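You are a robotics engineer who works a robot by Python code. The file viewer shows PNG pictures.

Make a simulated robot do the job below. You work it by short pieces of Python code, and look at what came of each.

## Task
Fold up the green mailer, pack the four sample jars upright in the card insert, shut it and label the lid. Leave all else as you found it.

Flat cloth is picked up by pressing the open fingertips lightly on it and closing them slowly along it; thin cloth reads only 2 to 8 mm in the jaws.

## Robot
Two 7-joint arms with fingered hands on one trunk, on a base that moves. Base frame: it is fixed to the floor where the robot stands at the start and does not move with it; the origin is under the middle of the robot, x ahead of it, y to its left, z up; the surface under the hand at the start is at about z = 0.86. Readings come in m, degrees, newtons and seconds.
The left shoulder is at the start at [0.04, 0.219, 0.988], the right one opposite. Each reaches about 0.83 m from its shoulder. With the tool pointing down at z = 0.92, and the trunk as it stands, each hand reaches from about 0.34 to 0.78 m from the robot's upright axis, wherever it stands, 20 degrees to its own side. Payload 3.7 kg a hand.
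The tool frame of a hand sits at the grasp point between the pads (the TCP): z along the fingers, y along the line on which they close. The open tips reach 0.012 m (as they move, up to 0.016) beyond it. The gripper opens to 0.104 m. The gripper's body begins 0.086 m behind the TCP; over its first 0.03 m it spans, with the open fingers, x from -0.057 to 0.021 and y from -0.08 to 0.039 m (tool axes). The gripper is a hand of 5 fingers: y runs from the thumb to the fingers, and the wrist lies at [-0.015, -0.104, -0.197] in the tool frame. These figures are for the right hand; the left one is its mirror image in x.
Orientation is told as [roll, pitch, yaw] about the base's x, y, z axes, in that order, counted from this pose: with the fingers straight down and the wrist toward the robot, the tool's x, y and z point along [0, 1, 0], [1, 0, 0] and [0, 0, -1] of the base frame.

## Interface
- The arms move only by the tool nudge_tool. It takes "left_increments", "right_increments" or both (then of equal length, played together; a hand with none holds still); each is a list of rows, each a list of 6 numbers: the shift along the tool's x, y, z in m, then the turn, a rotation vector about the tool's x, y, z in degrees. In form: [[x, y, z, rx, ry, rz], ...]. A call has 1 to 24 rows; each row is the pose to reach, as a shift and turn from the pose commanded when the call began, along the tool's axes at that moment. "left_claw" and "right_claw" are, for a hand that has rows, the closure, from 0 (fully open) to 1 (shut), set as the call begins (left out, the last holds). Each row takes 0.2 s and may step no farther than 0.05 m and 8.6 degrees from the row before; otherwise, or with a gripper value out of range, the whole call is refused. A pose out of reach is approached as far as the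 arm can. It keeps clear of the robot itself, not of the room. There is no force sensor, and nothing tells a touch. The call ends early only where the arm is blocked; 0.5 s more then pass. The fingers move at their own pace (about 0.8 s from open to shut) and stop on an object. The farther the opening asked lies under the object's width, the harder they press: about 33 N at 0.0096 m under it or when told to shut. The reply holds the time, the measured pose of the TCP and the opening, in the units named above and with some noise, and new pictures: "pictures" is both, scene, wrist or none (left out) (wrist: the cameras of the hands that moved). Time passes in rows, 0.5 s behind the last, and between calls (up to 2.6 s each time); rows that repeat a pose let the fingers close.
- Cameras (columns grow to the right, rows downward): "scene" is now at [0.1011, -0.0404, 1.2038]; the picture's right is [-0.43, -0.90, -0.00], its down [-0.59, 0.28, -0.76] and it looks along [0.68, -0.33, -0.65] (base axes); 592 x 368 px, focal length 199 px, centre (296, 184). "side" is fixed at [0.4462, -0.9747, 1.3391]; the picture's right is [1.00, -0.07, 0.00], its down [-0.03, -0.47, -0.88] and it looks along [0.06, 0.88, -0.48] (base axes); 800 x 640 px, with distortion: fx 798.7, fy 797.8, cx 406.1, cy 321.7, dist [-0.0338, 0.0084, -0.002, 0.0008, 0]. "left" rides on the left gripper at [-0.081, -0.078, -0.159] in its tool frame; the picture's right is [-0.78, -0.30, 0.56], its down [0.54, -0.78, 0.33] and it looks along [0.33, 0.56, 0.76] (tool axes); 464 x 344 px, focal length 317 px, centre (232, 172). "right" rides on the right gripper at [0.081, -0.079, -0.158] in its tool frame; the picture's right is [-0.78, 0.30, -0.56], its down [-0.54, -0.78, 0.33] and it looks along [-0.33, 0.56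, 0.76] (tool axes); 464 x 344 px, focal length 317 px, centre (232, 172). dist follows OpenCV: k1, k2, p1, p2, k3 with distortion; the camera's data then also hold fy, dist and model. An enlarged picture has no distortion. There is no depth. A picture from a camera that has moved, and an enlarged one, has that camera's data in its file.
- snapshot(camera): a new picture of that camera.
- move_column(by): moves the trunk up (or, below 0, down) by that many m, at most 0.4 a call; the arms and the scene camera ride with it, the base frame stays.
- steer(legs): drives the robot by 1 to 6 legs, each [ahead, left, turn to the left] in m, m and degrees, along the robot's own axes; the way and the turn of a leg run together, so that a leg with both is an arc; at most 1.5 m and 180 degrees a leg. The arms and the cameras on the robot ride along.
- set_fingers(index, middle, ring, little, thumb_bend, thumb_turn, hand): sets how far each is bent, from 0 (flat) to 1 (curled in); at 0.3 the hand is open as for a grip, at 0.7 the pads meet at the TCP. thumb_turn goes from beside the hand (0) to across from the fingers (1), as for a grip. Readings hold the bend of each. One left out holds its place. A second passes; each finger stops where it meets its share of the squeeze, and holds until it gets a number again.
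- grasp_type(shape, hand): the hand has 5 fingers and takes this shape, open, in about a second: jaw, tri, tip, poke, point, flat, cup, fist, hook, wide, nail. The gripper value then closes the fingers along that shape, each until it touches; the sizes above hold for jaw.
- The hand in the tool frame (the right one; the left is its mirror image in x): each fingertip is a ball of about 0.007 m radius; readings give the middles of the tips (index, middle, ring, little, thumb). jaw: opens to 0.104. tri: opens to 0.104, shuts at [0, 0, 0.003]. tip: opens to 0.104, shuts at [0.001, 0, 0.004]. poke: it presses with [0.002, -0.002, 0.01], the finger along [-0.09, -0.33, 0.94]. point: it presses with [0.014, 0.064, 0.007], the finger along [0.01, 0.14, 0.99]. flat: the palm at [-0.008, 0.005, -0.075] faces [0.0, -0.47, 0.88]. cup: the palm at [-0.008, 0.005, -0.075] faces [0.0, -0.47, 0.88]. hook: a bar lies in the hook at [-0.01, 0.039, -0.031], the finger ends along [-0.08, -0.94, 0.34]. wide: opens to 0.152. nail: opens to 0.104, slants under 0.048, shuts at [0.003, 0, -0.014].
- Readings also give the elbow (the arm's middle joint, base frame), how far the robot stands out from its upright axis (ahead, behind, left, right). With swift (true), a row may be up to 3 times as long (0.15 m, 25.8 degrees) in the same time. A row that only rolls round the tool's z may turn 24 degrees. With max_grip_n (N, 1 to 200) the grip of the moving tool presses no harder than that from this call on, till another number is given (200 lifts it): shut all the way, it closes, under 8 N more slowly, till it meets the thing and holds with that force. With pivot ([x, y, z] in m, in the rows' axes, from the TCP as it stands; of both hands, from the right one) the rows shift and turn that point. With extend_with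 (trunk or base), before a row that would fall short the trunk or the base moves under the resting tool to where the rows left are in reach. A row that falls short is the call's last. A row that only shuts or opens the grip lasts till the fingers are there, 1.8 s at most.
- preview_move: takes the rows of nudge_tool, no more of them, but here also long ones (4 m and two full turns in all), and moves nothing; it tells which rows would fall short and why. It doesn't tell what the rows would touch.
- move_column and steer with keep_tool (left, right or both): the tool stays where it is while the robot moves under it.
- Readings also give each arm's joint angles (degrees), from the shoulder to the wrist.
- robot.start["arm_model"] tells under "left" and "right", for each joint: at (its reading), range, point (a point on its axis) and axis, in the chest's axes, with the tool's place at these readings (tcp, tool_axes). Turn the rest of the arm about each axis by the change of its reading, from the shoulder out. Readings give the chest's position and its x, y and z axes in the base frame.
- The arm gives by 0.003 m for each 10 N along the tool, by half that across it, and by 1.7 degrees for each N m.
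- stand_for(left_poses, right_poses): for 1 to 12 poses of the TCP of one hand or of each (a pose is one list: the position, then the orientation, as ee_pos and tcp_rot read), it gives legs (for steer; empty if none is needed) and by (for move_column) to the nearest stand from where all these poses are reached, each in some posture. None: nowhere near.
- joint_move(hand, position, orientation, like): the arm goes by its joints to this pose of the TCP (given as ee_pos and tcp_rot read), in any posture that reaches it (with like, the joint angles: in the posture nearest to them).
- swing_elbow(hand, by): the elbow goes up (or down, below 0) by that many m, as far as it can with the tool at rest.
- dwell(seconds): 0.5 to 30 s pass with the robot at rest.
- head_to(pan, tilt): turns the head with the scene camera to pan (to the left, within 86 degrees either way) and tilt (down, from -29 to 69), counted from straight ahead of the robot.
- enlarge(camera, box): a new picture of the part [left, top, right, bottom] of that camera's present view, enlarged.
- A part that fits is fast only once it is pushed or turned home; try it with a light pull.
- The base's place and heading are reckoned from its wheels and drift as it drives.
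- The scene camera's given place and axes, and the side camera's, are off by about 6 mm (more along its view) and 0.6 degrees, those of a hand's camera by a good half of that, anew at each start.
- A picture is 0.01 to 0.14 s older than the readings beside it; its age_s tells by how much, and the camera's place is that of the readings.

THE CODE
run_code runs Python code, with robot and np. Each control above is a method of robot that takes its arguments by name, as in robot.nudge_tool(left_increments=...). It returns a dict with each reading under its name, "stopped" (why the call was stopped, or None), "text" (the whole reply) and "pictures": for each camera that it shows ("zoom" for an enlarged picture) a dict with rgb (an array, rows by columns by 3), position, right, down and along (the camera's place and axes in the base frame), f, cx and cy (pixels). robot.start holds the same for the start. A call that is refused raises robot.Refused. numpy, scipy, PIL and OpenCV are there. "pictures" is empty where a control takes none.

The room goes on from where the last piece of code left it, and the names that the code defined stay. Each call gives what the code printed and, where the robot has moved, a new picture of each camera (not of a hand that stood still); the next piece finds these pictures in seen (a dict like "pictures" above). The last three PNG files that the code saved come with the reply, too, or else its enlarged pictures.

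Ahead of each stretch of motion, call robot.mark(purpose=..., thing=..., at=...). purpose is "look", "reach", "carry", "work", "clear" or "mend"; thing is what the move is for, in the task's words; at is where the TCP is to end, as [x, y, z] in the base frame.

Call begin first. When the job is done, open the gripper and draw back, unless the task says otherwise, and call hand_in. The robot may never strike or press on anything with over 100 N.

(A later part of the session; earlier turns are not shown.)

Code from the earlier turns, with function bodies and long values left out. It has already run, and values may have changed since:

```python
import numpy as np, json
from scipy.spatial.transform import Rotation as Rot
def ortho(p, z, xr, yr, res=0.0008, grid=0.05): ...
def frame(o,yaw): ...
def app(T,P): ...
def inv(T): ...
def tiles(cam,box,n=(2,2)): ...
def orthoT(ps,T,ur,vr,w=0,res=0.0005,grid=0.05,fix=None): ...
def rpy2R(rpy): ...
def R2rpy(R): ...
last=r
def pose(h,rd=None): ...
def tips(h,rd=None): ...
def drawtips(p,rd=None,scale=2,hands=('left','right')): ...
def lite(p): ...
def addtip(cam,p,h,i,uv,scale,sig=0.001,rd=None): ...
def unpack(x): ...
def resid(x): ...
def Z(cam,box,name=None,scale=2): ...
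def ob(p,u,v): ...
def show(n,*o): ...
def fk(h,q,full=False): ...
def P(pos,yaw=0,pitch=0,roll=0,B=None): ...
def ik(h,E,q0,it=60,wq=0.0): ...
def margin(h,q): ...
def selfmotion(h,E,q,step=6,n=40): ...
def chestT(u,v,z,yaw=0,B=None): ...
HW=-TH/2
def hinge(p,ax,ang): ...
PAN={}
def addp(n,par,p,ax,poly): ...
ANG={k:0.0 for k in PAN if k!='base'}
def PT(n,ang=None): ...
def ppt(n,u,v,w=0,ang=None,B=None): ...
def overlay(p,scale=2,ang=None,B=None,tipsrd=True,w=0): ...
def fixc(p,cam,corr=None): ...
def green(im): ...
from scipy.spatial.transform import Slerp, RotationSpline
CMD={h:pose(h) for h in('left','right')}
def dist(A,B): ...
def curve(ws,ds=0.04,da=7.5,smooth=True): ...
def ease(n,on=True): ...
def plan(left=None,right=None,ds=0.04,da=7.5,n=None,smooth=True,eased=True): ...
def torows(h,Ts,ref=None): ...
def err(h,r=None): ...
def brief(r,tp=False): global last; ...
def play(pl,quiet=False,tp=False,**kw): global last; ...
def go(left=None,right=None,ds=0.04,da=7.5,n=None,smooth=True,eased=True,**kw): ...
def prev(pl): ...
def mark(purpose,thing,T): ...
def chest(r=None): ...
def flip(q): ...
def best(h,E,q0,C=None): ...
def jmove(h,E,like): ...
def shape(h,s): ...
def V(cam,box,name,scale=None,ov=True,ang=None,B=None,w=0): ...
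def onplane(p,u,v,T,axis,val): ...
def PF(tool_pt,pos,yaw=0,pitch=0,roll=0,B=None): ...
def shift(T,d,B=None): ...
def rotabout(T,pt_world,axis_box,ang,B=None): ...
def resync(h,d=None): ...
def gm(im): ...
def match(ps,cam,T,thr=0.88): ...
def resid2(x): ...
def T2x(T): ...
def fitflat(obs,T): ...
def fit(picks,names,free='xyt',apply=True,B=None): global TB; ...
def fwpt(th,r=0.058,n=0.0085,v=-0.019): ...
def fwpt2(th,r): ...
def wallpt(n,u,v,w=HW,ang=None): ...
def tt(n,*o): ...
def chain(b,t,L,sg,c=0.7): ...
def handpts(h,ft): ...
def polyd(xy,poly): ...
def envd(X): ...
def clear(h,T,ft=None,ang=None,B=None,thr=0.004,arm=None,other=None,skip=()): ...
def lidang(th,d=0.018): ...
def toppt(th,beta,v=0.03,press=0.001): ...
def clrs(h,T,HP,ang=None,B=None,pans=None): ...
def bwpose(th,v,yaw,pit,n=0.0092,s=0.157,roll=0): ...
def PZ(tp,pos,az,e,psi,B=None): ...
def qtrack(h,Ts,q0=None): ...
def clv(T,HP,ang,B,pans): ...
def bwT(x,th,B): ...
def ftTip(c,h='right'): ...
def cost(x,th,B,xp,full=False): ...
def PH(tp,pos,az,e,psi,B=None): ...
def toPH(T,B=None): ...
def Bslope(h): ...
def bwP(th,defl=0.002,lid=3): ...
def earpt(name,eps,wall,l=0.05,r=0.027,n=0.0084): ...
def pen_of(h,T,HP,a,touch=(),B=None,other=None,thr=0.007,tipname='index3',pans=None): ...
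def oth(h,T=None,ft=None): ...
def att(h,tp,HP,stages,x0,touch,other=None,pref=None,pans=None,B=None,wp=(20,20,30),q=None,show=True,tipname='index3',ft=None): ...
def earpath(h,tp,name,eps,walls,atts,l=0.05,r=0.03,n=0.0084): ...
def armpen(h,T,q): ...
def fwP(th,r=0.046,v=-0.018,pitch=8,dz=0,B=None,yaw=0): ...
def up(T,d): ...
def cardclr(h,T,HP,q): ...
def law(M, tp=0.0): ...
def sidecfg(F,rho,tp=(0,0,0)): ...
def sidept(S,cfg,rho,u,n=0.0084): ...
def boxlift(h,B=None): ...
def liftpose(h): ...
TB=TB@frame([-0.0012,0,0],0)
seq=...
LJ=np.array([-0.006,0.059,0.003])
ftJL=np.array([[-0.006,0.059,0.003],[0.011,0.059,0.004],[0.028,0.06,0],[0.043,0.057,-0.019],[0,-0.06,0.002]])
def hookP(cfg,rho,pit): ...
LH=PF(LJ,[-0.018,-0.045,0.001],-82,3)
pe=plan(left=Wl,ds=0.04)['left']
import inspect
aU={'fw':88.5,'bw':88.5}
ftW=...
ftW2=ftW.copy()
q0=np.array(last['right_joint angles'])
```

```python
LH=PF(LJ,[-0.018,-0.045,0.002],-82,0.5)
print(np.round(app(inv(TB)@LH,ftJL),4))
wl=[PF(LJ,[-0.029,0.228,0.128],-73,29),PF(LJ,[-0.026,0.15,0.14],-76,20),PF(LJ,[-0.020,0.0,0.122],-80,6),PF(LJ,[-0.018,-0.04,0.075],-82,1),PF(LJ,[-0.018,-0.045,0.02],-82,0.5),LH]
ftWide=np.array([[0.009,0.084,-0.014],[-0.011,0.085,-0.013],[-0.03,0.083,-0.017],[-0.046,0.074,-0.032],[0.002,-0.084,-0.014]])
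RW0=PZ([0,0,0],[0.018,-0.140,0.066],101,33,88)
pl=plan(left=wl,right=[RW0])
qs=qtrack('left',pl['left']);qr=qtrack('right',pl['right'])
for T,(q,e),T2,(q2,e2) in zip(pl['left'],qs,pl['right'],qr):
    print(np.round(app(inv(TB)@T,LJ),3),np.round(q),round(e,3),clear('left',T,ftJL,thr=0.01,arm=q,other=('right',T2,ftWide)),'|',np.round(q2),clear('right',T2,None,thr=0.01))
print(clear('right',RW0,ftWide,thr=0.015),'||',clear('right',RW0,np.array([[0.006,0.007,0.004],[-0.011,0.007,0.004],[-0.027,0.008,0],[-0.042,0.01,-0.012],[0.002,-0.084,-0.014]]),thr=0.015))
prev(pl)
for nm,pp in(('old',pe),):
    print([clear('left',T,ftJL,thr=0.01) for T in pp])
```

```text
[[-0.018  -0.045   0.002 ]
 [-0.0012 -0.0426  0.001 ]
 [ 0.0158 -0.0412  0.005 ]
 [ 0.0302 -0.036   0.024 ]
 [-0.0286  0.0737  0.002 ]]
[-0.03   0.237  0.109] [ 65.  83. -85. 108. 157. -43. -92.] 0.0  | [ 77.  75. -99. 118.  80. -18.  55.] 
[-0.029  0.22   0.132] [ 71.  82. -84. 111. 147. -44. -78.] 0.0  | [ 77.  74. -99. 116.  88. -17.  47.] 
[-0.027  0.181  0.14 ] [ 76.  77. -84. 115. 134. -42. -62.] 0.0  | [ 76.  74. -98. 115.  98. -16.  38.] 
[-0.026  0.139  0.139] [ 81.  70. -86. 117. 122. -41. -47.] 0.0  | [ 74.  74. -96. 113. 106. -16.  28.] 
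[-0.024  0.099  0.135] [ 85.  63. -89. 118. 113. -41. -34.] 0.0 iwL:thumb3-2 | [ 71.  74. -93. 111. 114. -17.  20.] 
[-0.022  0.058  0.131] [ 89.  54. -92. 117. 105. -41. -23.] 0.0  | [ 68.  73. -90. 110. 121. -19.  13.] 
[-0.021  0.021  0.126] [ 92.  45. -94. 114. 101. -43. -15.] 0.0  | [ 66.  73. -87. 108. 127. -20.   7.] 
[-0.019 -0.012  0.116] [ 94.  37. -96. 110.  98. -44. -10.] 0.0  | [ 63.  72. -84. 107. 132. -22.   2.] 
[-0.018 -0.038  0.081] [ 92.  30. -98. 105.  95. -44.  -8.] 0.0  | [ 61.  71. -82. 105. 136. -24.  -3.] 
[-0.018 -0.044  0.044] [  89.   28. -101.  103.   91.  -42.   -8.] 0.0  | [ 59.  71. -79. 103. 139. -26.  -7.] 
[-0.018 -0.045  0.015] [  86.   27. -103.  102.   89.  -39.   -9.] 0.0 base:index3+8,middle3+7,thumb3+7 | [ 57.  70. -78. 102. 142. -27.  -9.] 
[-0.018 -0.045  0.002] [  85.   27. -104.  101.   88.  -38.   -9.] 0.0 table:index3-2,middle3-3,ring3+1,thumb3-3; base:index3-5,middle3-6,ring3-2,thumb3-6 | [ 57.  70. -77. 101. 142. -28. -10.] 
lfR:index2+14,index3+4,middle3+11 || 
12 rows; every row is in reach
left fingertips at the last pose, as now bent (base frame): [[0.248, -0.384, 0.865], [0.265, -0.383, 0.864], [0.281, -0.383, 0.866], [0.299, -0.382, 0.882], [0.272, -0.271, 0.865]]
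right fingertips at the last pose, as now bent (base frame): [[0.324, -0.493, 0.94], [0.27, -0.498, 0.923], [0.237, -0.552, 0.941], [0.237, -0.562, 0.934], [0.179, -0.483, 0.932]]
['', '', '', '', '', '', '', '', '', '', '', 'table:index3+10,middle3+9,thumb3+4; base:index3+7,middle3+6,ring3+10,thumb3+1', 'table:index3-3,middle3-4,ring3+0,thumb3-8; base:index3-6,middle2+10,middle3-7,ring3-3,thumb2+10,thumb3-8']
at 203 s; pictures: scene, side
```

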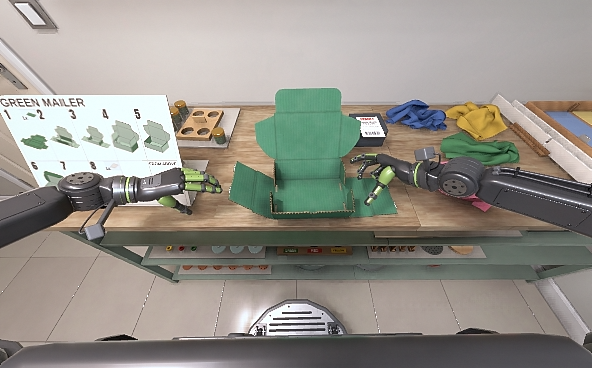

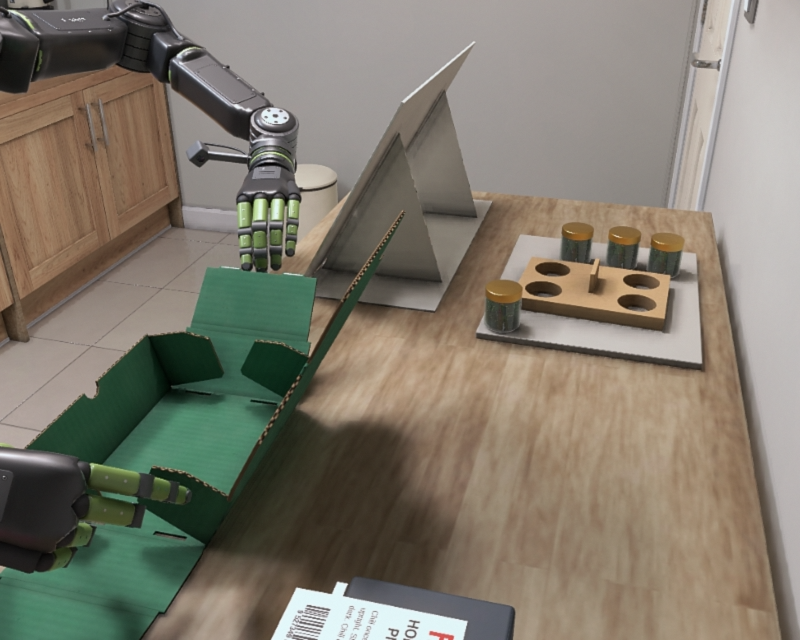

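```python
def blend(A,B,t):
    T=np.eye(4);T[:3,3]=A[:3,3]*(1-t)+B[:3,3]*t;T[:3,:3]=Slerp([0,1],Rot.from_matrix([A[:3,:3],B[:3,:3]]))(t).as_matrix();return T
D=inv(pe[-1])@LH
pe2=[blend(T,T@D,min(1,max(0,(i-7)/4))) for i,T in enumerate(pe)]
print([clear('left',T,ftJL,thr=0.01) for T in pe2])
IW=ftWide[0];ftWc=ftW.copy();ftWc[0]=IW
def Wseq(e,ps):
    return [PZ([0,0,0],[0.014,-0.148,0.064],98,e+6,89),PZ(IW,[0.116,-0.102,0.047],102,e,88),PZ(IW,[0.081,-0.102,0.047],99,e,ps+2),PZ(IW,[0.081,-0.102,0.047],91,e,ps),PZ(IW,[0.084,-0.103,0.047],90,e,90)]
for e,ps in((30,83),(36,83),(42,83)):
    ws=Wseq(e,ps);f,L=curve([CMD['right']]+ws);Ts=[f(t) for t in np.linspace(0,1,40)[1:]]
    qs=qtrack('right',Ts);print(e)
    for i in range(0,39,3): print('  ',np.round(qs[i][0]),round(qs[i][1],4))
    for T,a in zip(ws,[{},{},{'bw':91},{'bw':91},aU]): print('    ',np.round(app(inv(TB)@T,ftWc[4]),3),clear('right',T,ftWc,a,thr=0.008))
```

```text
['', '', '', '', '', '', '', '', '', '', '', 'table:middle3+10,thumb3+10; base:index3+8,middle3+7,thumb3+7', 'table:index3-2,middle3-3,ring3+1,thumb3-3; base:index3-5,middle3-6,ring3-2,thumb3-6']
30
   [ 77.  75. -99. 117.  83. -17.  52.] 0.0001
   [ 75.  75. -97. 114. 105. -16.  30.] 0.0001
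   [ 69.  74. -90. 110. 121. -18.  13.] 0.0001
   [ 63.  73. -84. 106. 133. -22.   1.] 0.0001
   [ 59.  71. -80. 103. 139. -24.  -7.] 0.0
   [ 55.  66. -78.  99. 143. -25. -12.] 0.0
   [ 52.  62. -76.  95. 146. -27. -16.] 0.0002
   [ 49.  63. -74.  97. 148. -26. -19.] 0.0002
   [ 44.  66. -71. 102. 150. -22. -23.] 0.0002
   [ 41.  67. -70. 105. 151. -17. -25.] 0.0001
   [ 39.  67. -70. 107. 151. -12. -25.] 0.0001
   [ 42.  68. -74. 110. 150.  -7. -22.] 0.0001
   [ 51.  69. -84. 111. 150.  -3. -17.] 0.0001
     [-0.068 -0.171  0.073] 
     [-0.047 -0.143  0.036] bw:index2+7,index3+6; beR:index2+7,index3+7; swR:little1+7; lfR:index2+5,index3+6
     [-0.082 -0.139  0.028] table:little1+7; bw:index2+5,index3+1; beR:index2+4,index3+1; swR:little1+4,little2+5; stR:little1+7
     [-0.085 -0.119  0.023] table:little1+5,little2+6; fw:thumb3+6; bw:index2+4,index3-0; feR:thumb3+5; beR:index2+3,index3+0; swR:little1+2,little2+3,little3+7
     [-0.084 -0.106  0.041] fw:thumb3+2; bw:index2+4,index3+1; feR:thumb3+3; beR:index2+3,index3+1
36
   [ 78.  75. -99. 117.  84. -18.  51.] 0.0001
   [ 76.  74. -97. 113. 103. -18.  30.] 0.0001
   [ 71.  74. -92. 109. 117. -20.  15.] 0.0001
   [ 67.  72. -88. 106. 125. -22.   6.] 0.0
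   [ 63.  68. -86. 102. 131. -23.  -0.] 0.0
   [ 59.  64. -82.  99. 135. -24.  -6.] 0.0
   [ 56.  64. -80.  98. 137. -24. -10.] 0.0001
   [ 53.  67. -80. 103. 138. -20. -12.] 0.0002
   [ 51.  68. -79. 106. 138. -17. -13.] 0.0001
   [ 52.  69. -82. 109. 136. -11. -11.] 0.0001
   [ 55.  69. -86. 111. 134.  -5.  -8.] 0.0001
   [ 66.  69. -99. 113. 134.  -0.  -2.] 0.0001
   [  78.   68. -113.  114.  138.    4.   -1.] 0.0002
     [-0.068 -0.17   0.074] 
     [-0.046 -0.144  0.037] bw:index2+6,index3+6; beR:index2+6,index3+6; lfR:index1+7,index2+3,index3+5
     [-0.082 -0.141  0.03 ] bw:index2+4,index3+1; beR:index2+4,index3+1
     [-0.085 -0.121  0.025] bw:index2+3,index3-0; feR:thumb3+7; beR:index2+2,index3+0
     [-0.084 -0.107  0.041] fw:thumb3+2; bw:index2+4,index3+0; feR:thumb3+3; beR:index2+2,index3+1
42
   [ 78.  75. -99. 117.  82. -19.  53.] 0.0001
   [ 78.  74. -98. 114.  94. -20.  38.] 0.0001
   [ 77.  73. -96. 111. 103. -22.  28.] 0.0001
   [ 74.  71. -94. 108. 111. -22.  19.] 0.0001
   [ 70.  67. -92. 104. 117. -21.  12.] 0.0001
   [ 66.  65. -89. 101. 122. -22.   5.] 0.0
   [ 63.  65. -87. 102. 124. -21.   2.] 0.0001
   [ 62.  68. -88. 107. 123. -17.   2.] 0.0002
   [ 63.  69. -90. 109. 120. -14.   4.] 0.0001
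   [  70.   69. -100.  112.  112.   -7.   15.] 0.0001
   [  91.   65. -128.  114.  112.    6.   21.] 0.0001
   [ 100.   62. -138.  115.  122.   11.   17.] 0.0001
   [ 105.   59. -144.  117.  130.   14.   15.] 0.0
     [-0.068 -0.169  0.075] 
     [-0.046 -0.145  0.037] bw:index2+5,index3+5; beR:index2+5,index3+6; lfR:index1+5,index2+1,index3+3
     [-0.081 -0.142  0.031] bw:index2+3,index3+0; beR:index2+3,index3+1
     [-0.085 -0.123  0.027] bw:index2+2,index3-1; beR:index2+1,index3+0
     [-0.084 -0.108  0.042] fw:thumb3+2; bw:index2+2,index3+0; feR:thumb3+3; beR:index2+1,index3+1; lfR:index2+8
at 203 s; pictures: none, as the robot has not moved
```

```python
def elb(h,q): return app(inv(TB)@chest(),fk(h,q,True)[1][3])
for e in (28,36):
  for nm,T in zip(('pre','W1','W2','W3','W4'),Wseq(e,83)):
    q,_=ik('right',inv(chest())@T,[77,74,-98,118,76,-19,60])
    qs=selfmotion('right',inv(chest())@T,q,8,14)
    qs=sorted(qs,key=lambda q:elb('right',q)[2])
    print(e,nm)
    for q in qs[::3]: print('    ',np.round(elb('right',q),2),np.round(q))
  break
print(elb('right',last['right_joint angles']))
```

```text
28 pre
     [-0.34 -0.4   0.1 ] [ 12.  48. -10. 104.  94. -55.  19.]
     [-0.34 -0.44  0.15] [ 17.  58. -23. 104. 104. -43.  16.]
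     [-0.33 -0.45  0.19] [ 26.  66. -39. 104. 115. -35.  11.]
     [-0.32 -0.46  0.22] [ 38.  70. -55. 104. 124. -29.   5.]
     [-0.31 -0.47  0.24] [ 50.  72. -71. 104. 134. -25.  -2.]
     [-0.31 -0.47  0.26] [ 63.  73. -86. 104. 144. -22.  -9.]
     [-0.3  -0.47  0.28] [  75.   72. -101.  104.  156.  -20.  -19.]
28 W1
     [-0.32 -0.31  0.04] [ 14.  26.  -1.  93.  87. -70.   8.]
     [-0.32 -0.36  0.07] [ 16.  38. -14.  93.  98. -58.   8.]
     [-0.31 -0.4   0.11] [ 21.  47. -28.  93. 110. -47.   4.]
     [-0.3  -0.42  0.15] [ 29.  54. -42.  93. 122. -39.  -2.]
     [-0.29 -0.43  0.18] [ 38.  59. -57.  93. 135. -33.  -9.]
     [-0.28 -0.44  0.2 ] [ 48.  61. -71.  93. 148. -30. -18.]
     [-0.27 -0.44  0.22] [ 58.  62. -85.  93. 161. -27. -28.]
28 W2
     [-0.36 -0.3   0.02] [  6.  24.   5. 102.  85. -70.   7.]
     [-0.36 -0.35  0.06] [  6.  36.  -6. 102.  95. -56.   7.]
     [-0.35 -0.4   0.1 ] [  9.  47. -19. 102. 106. -44.   4.]
     [-0.34 -0.43  0.13] [ 16.  56. -33. 102. 118. -35.  -2.]
     [-0.33 -0.44  0.17] [ 24.  61. -46. 102. 131. -29. -10.]
     [-0.31 -0.45  0.19] [ 34.  65. -60. 102. 144. -25. -20.]
     [-0.3  -0.45  0.21] [ 44.  66. -73. 102. 158. -22. -31.]
28 W3
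     [-0.31 -0.46  0.21] [ 41.  67. -74. 107.  -7.  10. 134.]
     [-0.3  -0.46  0.22] [ 48.  68. -81. 107.   9.  10. 120.]
     [-0.3  -0.46  0.23] [ 54.  68. -90. 107.  25.  11. 105.]
     [-0.29 -0.46  0.24] [  62.   68. -100.  107.   40.   13.   92.]
     [-0.28 -0.45  0.26] [  72.   67. -112.  107.   54.   16.   80.]
     [-0.26 -0.45  0.28] [  83.   64. -126.  107.   66.   21.   71.]
     [-0.23 -0.44  0.31] [  94.   59. -141.  107.   76.   28.   66.]
28 W4
     [-0.3  -0.46  0.23] [ 54.  69. -87. 112.  -4.   2. 141.]
     [-0.3  -0.46  0.24] [ 56.  69. -89. 112.  13.   3. 125.]
     [-0.3  -0.46  0.24] [ 58.  69. -92. 112.  30.   3. 108.]
     [-0.29 -0.46  0.24] [ 61.  69. -96. 112.  47.   4.  92.]
     [-0.29 -0.46  0.25] [  66.   68. -101.  112.   63.    5.   76.]
     [-0.28 -0.46  0.27] [  76.   67. -113.  112.   77.    9.   65.]
     [-0.26 -0.45  0.29] [  88.   64. -129.  112.   85.   15.   60.]
     [-0.23 -0.43  0.32] [ 100.   58. -146.  112.   91.   24.   60.]
[-0.3076 -0.47    0.2843]
at 203 s; pictures: none, as the robot has not moved
```

```python
ws=Wseq(30,83)
mark('reach','front and back walls of the mailer',ws[0])
r=robot.swing_elbow(hand='right',by=-0.13);brief(r)
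f,L=curve([CMD['right'],ws[0]])
pl={'left':pe2,'right':[f(t) for t in ease(len(pe2))]}
print([clear('right',T,None,thr=0.008) for T in pl['right']])
print(np.round([q for q,e in qtrack('right',pl['right'])][::4]))
```

```text
t=205.4 stop=None chest z 1.169
 left [-0.0428  0.2908  0.0613] rpy [  0.  -31.9 -72.2] err(mm,deg) [-2.5 -0.1  0. ] [ 0.1  0.  -0.2] gap 0.1029 jaw q [  68.   83.  -91.  107.  162.  -42. -100.] elb [-0.34  0.58  0.29]
 right [ 0.0042 -0.1352  0.0657] rpy [44.1  0.2  1.8] err(mm,deg) [1.7 0.9 0.1] [ 0.1  0.2 -0.2] gap 0.1597 fingers q [ 18.  60. -24. 118.  73. -46.  46.] elb [-0.34 -0.44  0.16]
['', '', '', '', 'lfR:index3+7', 'lfR:index3+7', 'lfR:index3+6', 'lfR:index3+5', 'lfR:index3+5', 'lfR:index3+4', 'lfR:index3+4', 'lfR:index3+4', 'lfR:index3+4']
[[ 17.  61. -24. 118.  75. -45.  45.]
 [ 17.  60. -23. 114.  84. -44.  35.]
 [ 16.  58. -22. 109.  93. -45.  26.]
 [ 16.  57. -20. 106.  99. -47.  20.]]
at 205 s; pictures: scene, right, left, side
```

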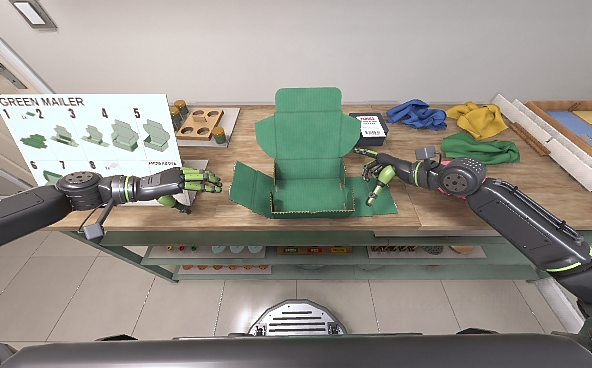

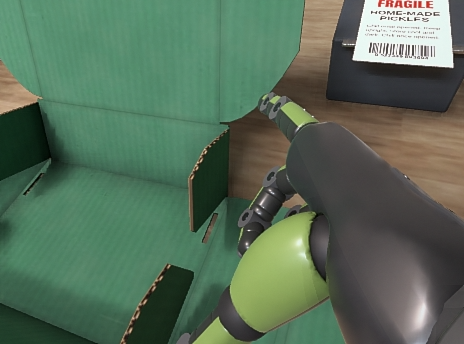

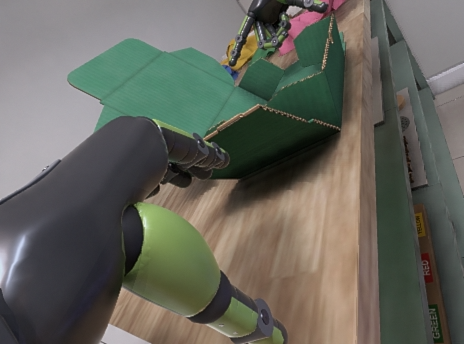

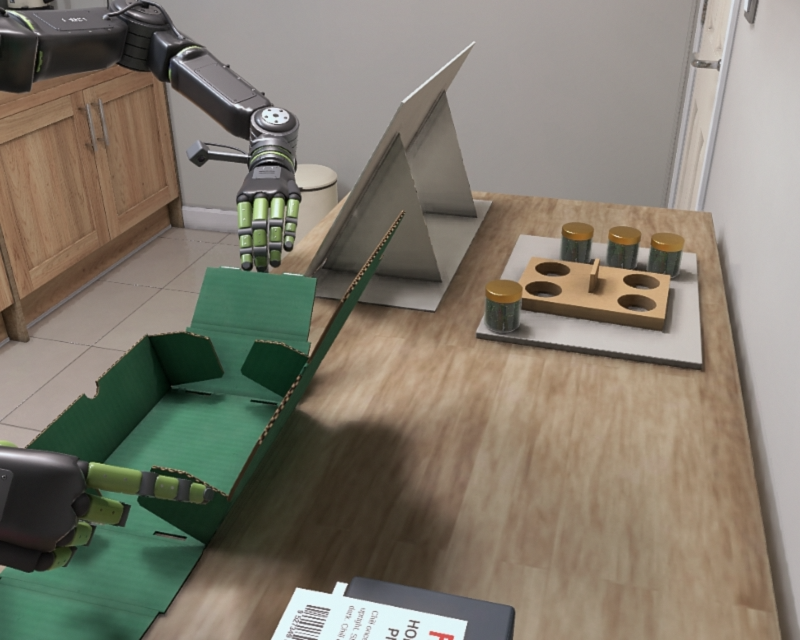

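```python
Rpre=PZ([0,0,0],[0.014,-0.156,0.063],98,36,89)
f,L=curve([CMD['right'],Rpre])
pl={'left':pe2,'right':[f(t) for t in ease(len(pe2))]}
print([clear('right',T,None,thr=0.008) for T in pl['right']],clear('right',Rpre,ftWide,thr=0.012))
mark('reach','floor of the mailer, to hold it',LH)
play(pl,max_grip_n=20)
mark('reach','front and back walls of the mailer',Rpre)
r=robot.grasp_type(shape='wide',hand='right');brief(r,True)
r=robot.set_fingers(middle=1,ring=1,little=1,hand='right');brief(r,True)
V('scene',[230,110,440,250],'a.png')
V('side',[0,250,480,640],'b.png')
```

```text
['', '', '', '', '', '', '', '', '', '', '', '', ''] 
t=208.7 stop=None chest z 1.172
 left [-0.0186  0.0103  0.0097] rpy [  0.3  -1.2 -81.9] err(mm,deg) [ 1.6 -4.   5.2] [-0.7 -0.4  0.2] gap 0.1026 jaw q [  84.   27. -102.  102.   87.  -38.   -8.] elb [-0.11  0.39  0.28]
 right [ 0.0126 -0.1561  0.0622] rpy [53.9 -0.6  8.5] err(mm,deg) [-1.4 -0.1 -0.8] [-0.1  0.2 -0. ] gap 0.1611 fingers q [ 15.  57. -19. 105. 100. -47.  18.] elb [-0.34 -0.43  0.14]
t=209.6 stop=None chest z 1.172
 left [-0.0187  0.0104  0.0095] rpy [  0.3  -1.2 -81.8] err(mm,deg) [ 1.6 -3.9  5. ] [-0.7 -0.4  0.3] gap 0.1023 jaw q [  84.   27. -102.  102.   87.  -38.   -8.] elb [-0.11  0.39  0.28]
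    bend [0.31, 0.3, 0.3, 0.32, 0.3, 0.97] tips(tool) [[-0.0062, 0.057, 0.0031], [0.0118, 0.0587, 0.0029], [0.0264, 0.0607, -0.0004], [0.0422, 0.0549, -0.0173], [0.001, -0.061, 0.0015]]
    tips(box) [[-0.0166, -0.0469, 0.0076], [0.0015, -0.046, 0.0079], [0.0162, -0.0458, 0.0113], [0.0308, -0.0375, 0.0282], [-0.0264, 0.0709, 0.0067]]
 right [ 0.0126 -0.1562  0.0622] rpy [53.9 -0.6  8.6] err(mm,deg) [-1.4 -0.2 -0.8] [-0.1  0.2  0.1] gap 0.1511 wide q [ 15.  57. -19. 105. 100. -47.  18.] elb [-0.34 -0.43  0.14]
    bend [0.14, 0.18, 0.18, 0.15, 0.0, 1.0] tips(tool) [[0.0063, 0.0833, -0.0145], [-0.0108, 0.08, -0.012], [-0.0289, 0.0782, -0.012], [-0.0467, 0.0689, -0.0289], [0.0011, -0.0835, -0.0148]]
    tips(box) [[0.096, -0.1516, 0.0767], [0.0941, -0.1601, 0.0614], [0.0941, -0.1709, 0.0467], [0.0886, -0.1961, 0.0422], [-0.0683, -0.18, 0.0709]]
t=210.9 stop=None chest z 1.172
 left [-0.0186  0.0106  0.0099] rpy [  0.2  -1.4 -81.7] err(mm,deg) [ 1.6 -3.6  5.4] [-0.9 -0.3  0.4] gap 0.0990 jaw q [  84.   28. -102.  102.   87.  -38.   -8.] elb [-0.11  0.39  0.28]
    bend [0.31, 0.3, 0.3, 0.31, 0.11, 0.97] tips(tool) [[-0.0062, 0.057, 0.0031], [0.011, 0.0593, 0.0046], [0.0264, 0.0607, -0.0004], [0.0434, 0.0571, -0.0174], [-0.0004, -0.0601, 0.0015]]
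    tips(box) [[-0.0165, -0.0467, 0.0082], [0.0009, -0.0465, 0.0068], [0.0163, -0.0456, 0.0119], [0.0325, -0.0391, 0.0288], [-0.0277, 0.07, 0.0069]]
 right [ 0.0126 -0.156   0.0623] rpy [53.9 -0.5  8.6] err(mm,deg) [-1.4 -0.  -0.7] [-0.1  0.3  0.1] gap 0.1519 fingers q [ 15.  57. -19. 105. 100. -47.  18.] elb [-0.34 -0.43  0.14]
    bend [0.14, 0.42, 0.45, 0.44, 0.0, 1.0] tips(tool) [[0.0063, 0.0833, -0.0145], [-0.0114, 0.0461, 0.0005], [-0.0312, 0.0399, -0.0014], [-0.0541, 0.0408, -0.0127], [-0.0005, -0.0838, -0.0147]]
    tips(box) [[0.096, -0.1514, 0.0767], [0.0592, -0.1553, 0.0532], [0.0551, -0.1693, 0.0383], [0.0595, -0.1915, 0.0264], [-0.0685, -0.1807, 0.0698]]
at 211 s; pictures: scene, right, left, side, a.png, b.png
```

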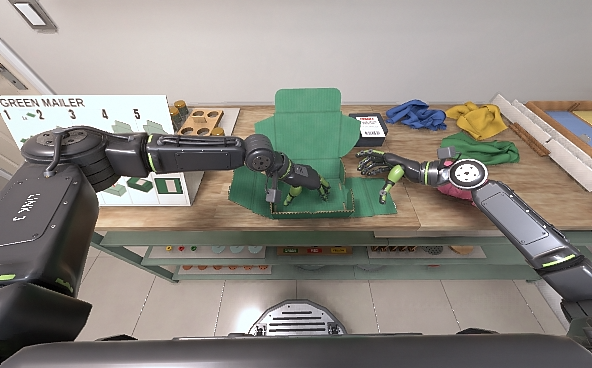

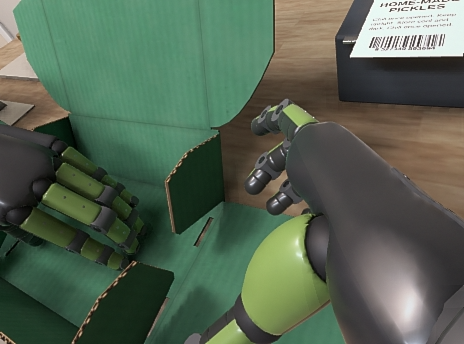

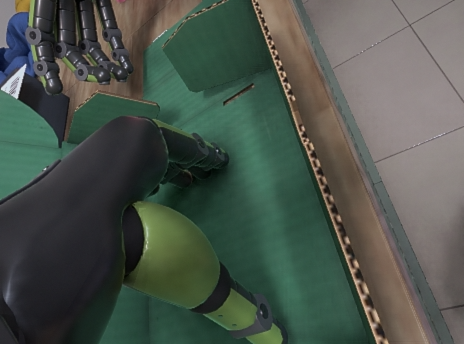

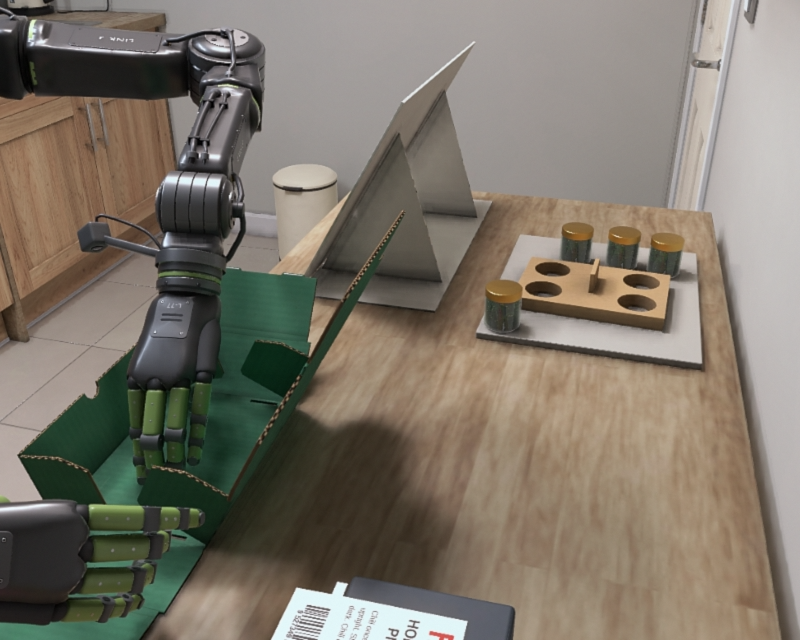

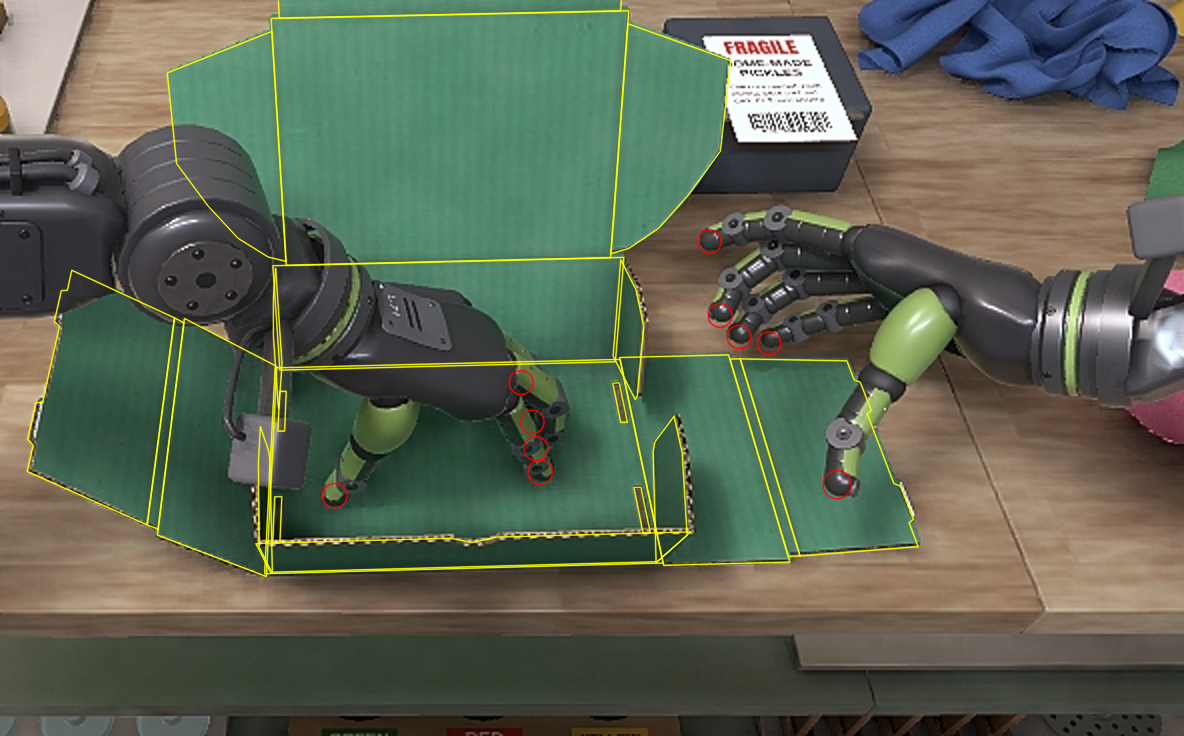

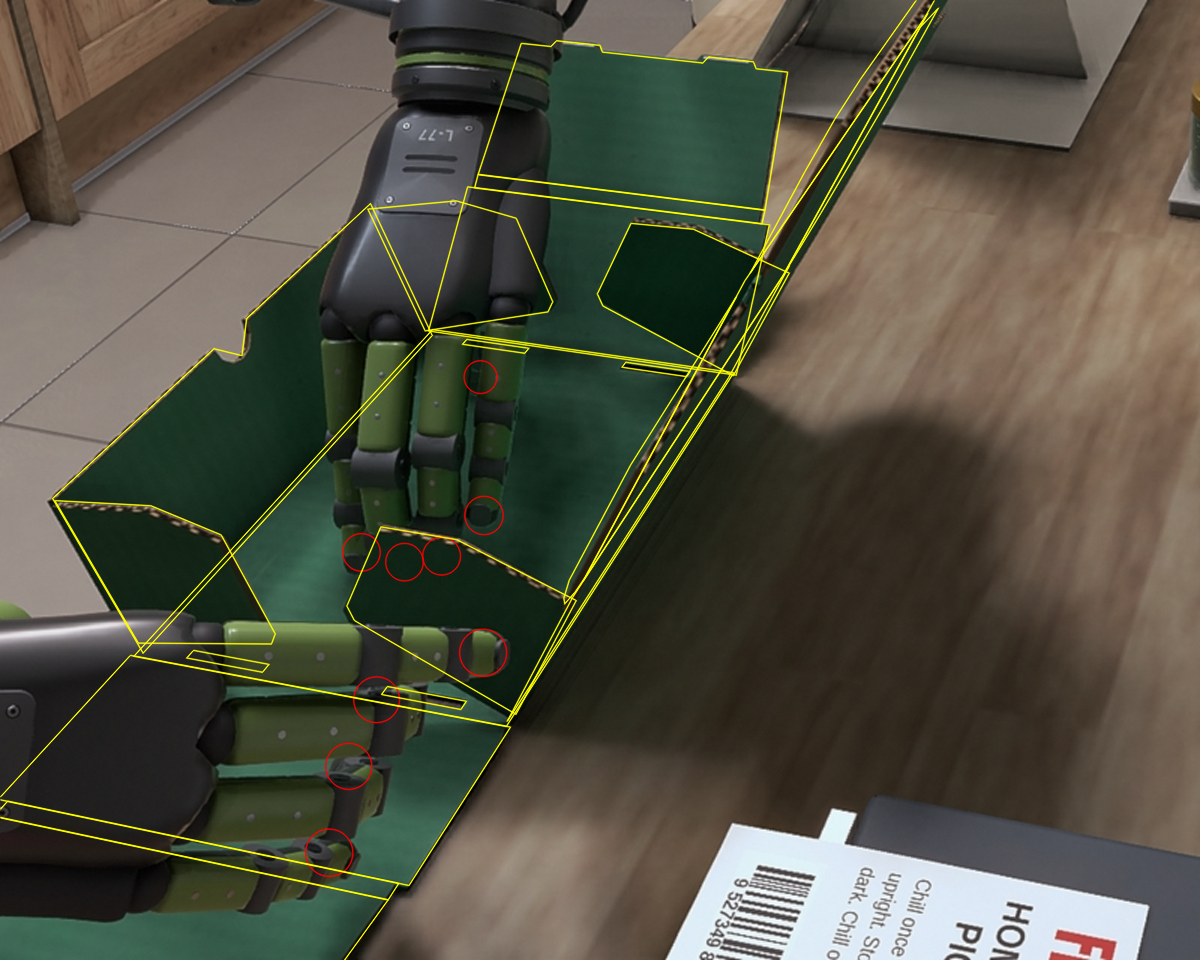

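```python
r=robot.snapshot(camera='side');brief(r,True)
IW=np.array([0.0063,0.0833,-0.0145]);TWt=np.array([0.0003,-0.0837,-0.0147])
ftWc=np.array([IW,[-0.01,-0.0073,-0.0577],[-0.0249,-0.0094,-0.0615],[-0.0368,-0.0096,-0.0661],TWt])
def bwP(th,h,v,n=0.0084): return app(PT('bw',{'bw':th}),[0.0717+h,v,HW-n])
def fwP2(th,h,v,n=0.0084): return app(PT('fw',{'fw':th}),[-0.0717-h,v,HW-n])
seq=[(PZ(IW,bwP(63,0.052,-0.122,0.017),102,33,93),{}),(PZ(IW,bwP(63,0.052,-0.098,0.016),102,32,94),{}),(PZ(IW,bwP(76,0.052,-0.098),101,33,90),{'bw':76}),(PZ(IW,bwP(91.5,0.052,-0.098),98,36,83),{'bw':91.5}),(PZ(IW,bwP(91.5,0.052,-0.098),87.5,37,82.5),{'bw':91.5}),(PZ(IW,bwP(87,0.052,-0.098),88.5,33,91),{'bw':87,'fw':87})]
q=np.array(last['right_joint angles'])
for T,a in seq:
    q,e=ik('right',inv(chest())@T,q)
    print(np.round(app(inv(TB)@T,[IW,TWt]),4).tolist(),np.round(q),clear('right',T,ftWc,a,thr=0.008,arm=q,other=('left',pose('left'),None)))
print(clear('left',pose('left'),None,{'bw':93,'fw':92},thr=0.02))
V('scene',[330,130,410,200],'a.png',ov='t',scale=1.5)
V('side',[0,430,260,630],'b.png',ov='t')
```

```text
Traceback (most recent call last):
  File "code145", line 1, in <module>
    r=robot.snapshot(camera='side');brief(r,True)
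                                    ~~~~~^^^^^^^^
  File "code18", line 39, in brief
    s='t=%.1f stop=%s chest z %.3f'%(r['clock'],r['stopped'],r['chest position'][2])
                                     ~^^^^^^^^^
KeyError: 'clock'
at 211 s; pictures: none, as the robot has not moved
```

```python
r=robot.dwell(seconds=0.5);brief(r,True)
IW=np.array([0.0063,0.0833,-0.0145]);TWt=np.array([0.0003,-0.0837,-0.0147])
ftWc=np.array([IW,[-0.01,-0.0073,-0.0577],[-0.0249,-0.0094,-0.0615],[-0.0368,-0.0096,-0.0661],TWt])
def bwP(th,h,v,n=0.0084): return app(PT('bw',{'bw':th}),[0.0717+h,v,HW-n])
def fwP2(th,h,v,n=0.0084): return app(PT('fw',{'fw':th}),[-0.0717-h,v,HW-n])
seq=[(PZ(IW,bwP(63,0.052,-0.122,0.017),102,33,93),{}),(PZ(IW,bwP(63,0.052,-0.098,0.016),102,32,94),{}),(PZ(IW,bwP(76,0.052,-0.098),101,33,90),{'bw':76}),(PZ(IW,bwP(91.5,0.052,-0.098),98,36,83),{'bw':91.5}),(PZ(IW,bwP(91.5,0.052,-0.098),87.5,37,82.5),{'bw':91.5}),(PZ(IW,bwP(87,0.052,-0.098),88.5,33,91),{'bw':87,'fw':87})]
q=np.array(last['right_joint angles'])
for T,a in seq:
    q,e=ik('right',inv(chest())@T,q)
    print(np.round(app(inv(TB)@T,[IW,TWt]),4).tolist(),np.round(q),clear('right',T,ftWc,a,thr=0.008,arm=q,other=('left',pose('left'),None)))
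print(clear('left',pose('left'),None,{'bw':93,'fw':92},thr=0.02))
V('scene',[330,130,410,200],'a.png',ov='t',scale=1.5)
V('side',[0,430,260,630],'b.png',ov='t')
```

```text
t=211.4 stop=None chest z 1.172
 left [-0.0186  0.0106  0.0099] rpy [  0.2  -1.3 -81.7] err(mm,deg) [ 1.6 -3.6  5.4] [-0.8 -0.3  0.4] gap 0.0990 jaw q [  84.   28. -102.  102.   87.  -38.   -8.] elb [-0.11  0.39  0.28]
    bend [0.31, 0.3, 0.3, 0.31, 0.11, 0.97] tips(tool) [[-0.0062, 0.057, 0.0031], [0.011, 0.0593, 0.0046], [0.0264, 0.0607, -0.0004], [0.0432, 0.0559, -0.0183], [-0.0004, -0.0601, 0.0015]]
    tips(box) [[-0.0165, -0.0467, 0.0081], [0.0009, -0.0465, 0.0067], [0.0163, -0.0456, 0.0118], [0.0321, -0.038, 0.0296], [-0.0277, 0.07, 0.007]]
 right [ 0.0125 -0.1561  0.0623] rpy [53.9 -0.5  8.6] err(mm,deg) [-1.5 -0.1 -0.7] [-0.1  0.3  0.1] gap 0.1518 fingers q [ 15.  57. -19. 105. 100. -47.  18.] elb [-0.34 -0.43  0.14]
    bend [0.14, 0.58, 0.62, 0.56, 0.0, 1.0] tips(tool) [[0.0063, 0.0833, -0.0145], [-0.0114, 0.0273, -0.0041], [-0.0283, 0.0214, -0.0054], [-0.0483, 0.0254, -0.012], [-0.0005, -0.0838, -0.0147]]
    tips(box) [[0.0959, -0.1515, 0.0767], [0.041, -0.1619, 0.0557], [0.037, -0.1736, 0.0428], [0.0436, -0.1899, 0.0306], [-0.0686, -0.1807, 0.0698]]
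[[0.1105, -0.122, 0.0372], [-0.0532, -0.1554, 0.0396]] [ 19.  49. -24.  97.  99. -50.  16.] stR:little1+7; iwR:little1+7
[[0.1096, -0.098, 0.0377], [-0.0544, -0.13, 0.0426]] [ 20.  48. -27. 100.  95. -48.  21.] bw:index2+3,index3+3; beR:index2+3,index3+4; swR:little1+8
[[0.0924, -0.098, 0.047], [-0.0708, -0.1332, 0.0421]] [ 16.  50. -24. 104.  96. -45.  18.] bw:index2-0,index3-3; beR:index2-1,index3-2; lfR:index2+6,index3+7
[[0.0787, -0.098, 0.0508], [-0.0825, -0.1364, 0.0296]] [ 12.  51. -22. 107.  96. -42.  11.] bw:index2+0,index3-2; lid:index3+8; beR:index2-0,index3-1; lfR:index1+6,index2+5,index3+6
[[0.0787, -0.098, 0.0508], [-0.0866, -0.1077, 0.0288]] [  8.  53. -25. 116.  72. -31.  37.] fw:thumb3-3; bw:index2-2,index3-3; lid:index2+8,index3+7; feR:thumb3-2; beR:index2-3,index3-3; lfR:index1+7,index2+4,index3+5
[[0.0828, -0.098, 0.0501], [-0.0842, -0.0955, 0.0476]] [  9.  51. -24. 117.  68. -36.  50.] fw:thumb3+1; bw:index2-1,index3-3; lid:index3+7; feR:middle2+4,middle3+5,thumb3+5; beR:index2-2,index3-3,middle1+6,middle2+7; lfR:index2+5,index3+6
table:index2+20,index3+4,middle2+20,middle3+3,ring3+8,thumb3+2; base:index2+17,index3+1,middle2+17,middle3-0,ring2+20,ring3+5,thumb3-1
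at 211 s; pictures: scene, side, a.png, b.png
```

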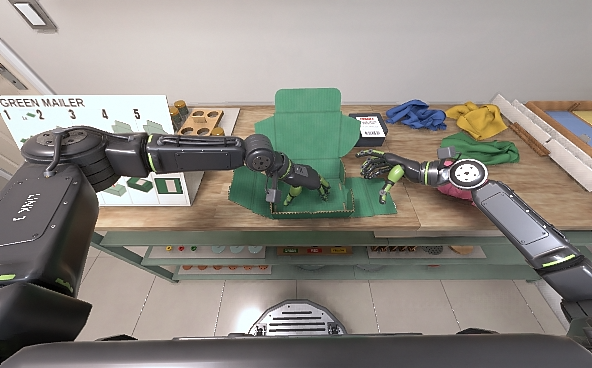

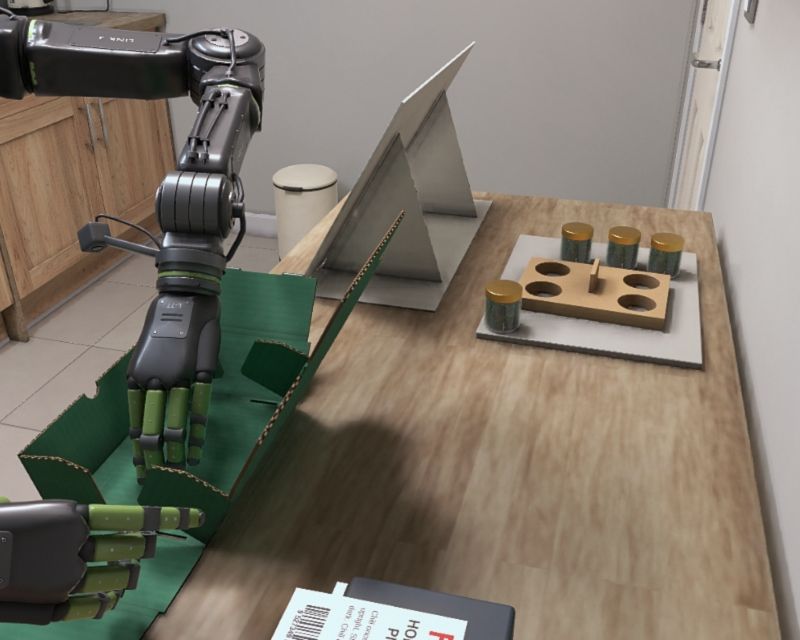

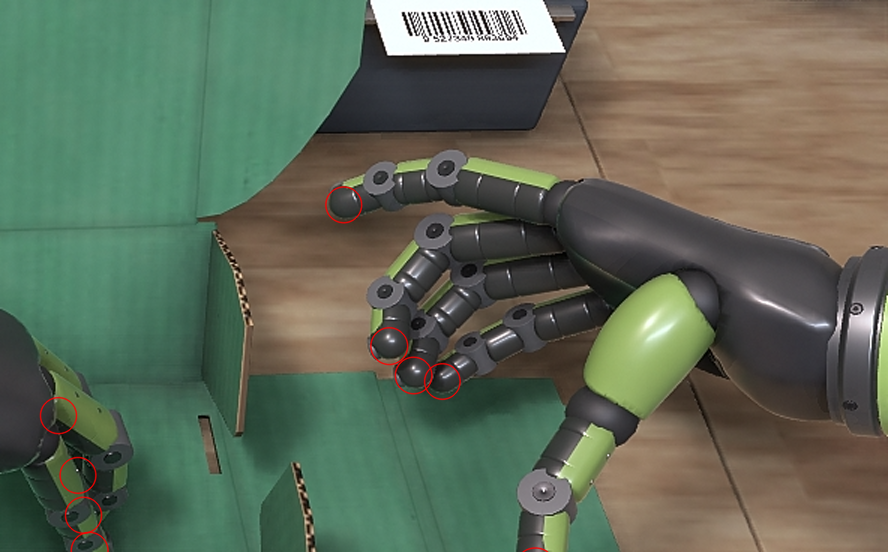

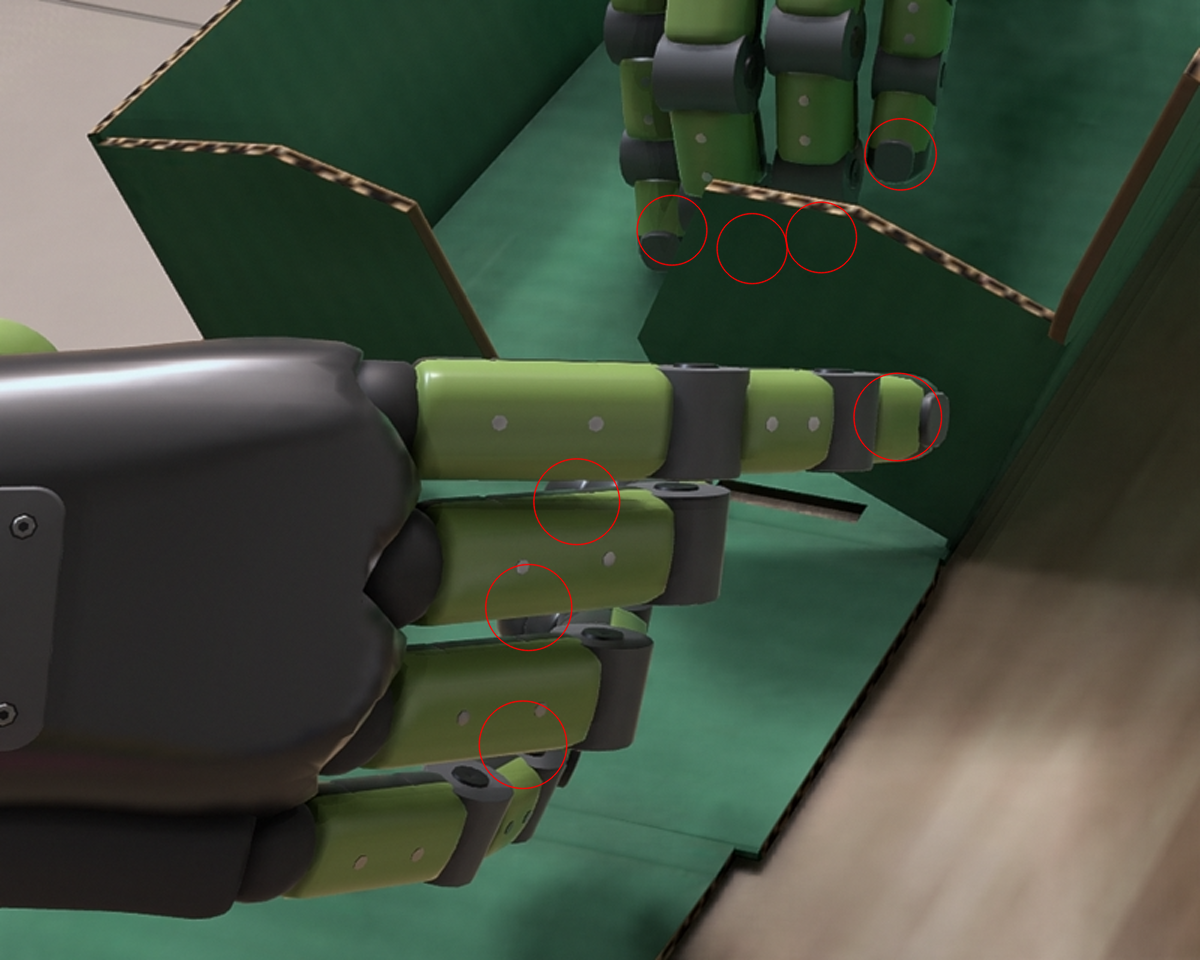

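```python
W0=PZ(IW,bwP(63,0.054,-0.128,0.019),102,34,93);W1=PZ(IW,bwP(63,0.052,-0.099,0.017),102,32,94)
Wp=[PZ(IW,bwP(66,0.052,-0.098,0.010),102,32,93),PZ(IW,bwP(78,0.052,-0.098,0.010),101,33.5,89),PZ(IW,bwP(90,0.052,-0.098,0.0098),98,36,83.5)]
pa=plan(right=[W0,W1],n=8)
for i,T in enumerate(pa['right']):
    b=min(1,0.6+0.06*(i+1));ft=ftWc.copy()
    mid=np.array([[-0.011,0.007,0.0],[-0.027,0.008,-0.003],[-0.044,0.01,-0.014]]);t=max(0,(b-0.7)/0.3);ft[1:4]=mid*(1-t)+ftWc[1:4]*t
    print(round(b,2),np.round(app(inv(TB)@T,IW),3),clear('right',T,ft,thr=0.008))
mark('reach','back wall of the mailer',W1)
play(pa,tp=True)
V('scene',[310,120,410,220],'a.png')
V('side',[60,420,360,640],'b.png')
```

```text
0.66 [ 0.1   -0.15   0.071] 
0.72 [ 0.106 -0.145  0.057] 
0.78 [ 0.111 -0.139  0.046] iwR:little2+7
0.84 [ 0.113 -0.131  0.039] table:little2+8; swR:little2+8; stR:little2+5,little3+6; iwR:little2+5,little3+6
0.9 [ 0.113 -0.123  0.038] swR:little2+8; stR:little1+7,little2+7; iwR:little1+7,little2+7
0.96 [ 0.113 -0.113  0.037] swR:little1+7,little2+8; stR:little1+7,little2+8
1 [ 0.111 -0.104  0.037] bw:index3+7; beR:index3+8; swR:little1+8
1 [ 0.11  -0.099  0.037] bw:index2+4,index3+4; beR:index2+4,index3+5; swR:little1+8
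t=213.6 stop=None chest z 1.172
 left [-0.0178  0.0114  0.0095] rpy [  0.3  -1.3 -81.8] err(mm,deg) [ 2.4 -2.9  5. ] [-0.7 -0.4  0.3] gap 0.0965 jaw q [  84.   27. -102.  102.   87.  -38.   -8.] elb [-0.11  0.39  0.28]
    bend [0.31, 0.3, 0.3, 0.31, 0.35, 0.97] tips(tool) [[-0.0062, 0.057, 0.0031], [0.011, 0.0593, 0.0046], [0.0264, 0.0607, -0.0004], [0.0432, 0.0559, -0.0183], [0.0, -0.0587, 0.0023]]
    tips(box) [[-0.0158, -0.0459, 0.0077], [0.0016, -0.0458, 0.0063], [0.017, -0.0448, 0.0114], [0.0328, -0.0373, 0.0293], [-0.0262, 0.0694, 0.0059]]
 right [ 0.0252 -0.1063  0.0284] rpy [58.1  3.7  9.7] err(mm,deg) [-1.  -1.7 -0.7] [ 0.1  0.3 -0.1] gap 0.1517 fingers q [ 20.  48. -26. 100.  95. -48.  21.] elb [-0.31 -0.4   0.1 ]
    bend [0.14, 0.96, 0.93, 0.86, 0.0, 1.0] tips(tool) [[0.0063, 0.0833, -0.0145], [-0.0083, -0.0141, -0.05], [-0.0237, -0.0206, -0.0501], [-0.0319, -0.0213, -0.0397], [-0.0005, -0.0838, -0.0147]]
    tips(box) [[0.1095, -0.1009, 0.036], [0.0205, -0.1546, 0.0486], [0.0147, -0.1639, 0.0361], [0.0124, -0.1597, 0.0237], [-0.0546, -0.1329, 0.0411]]
at 214 s; pictures: scene, right, side, a.png, b.png
```

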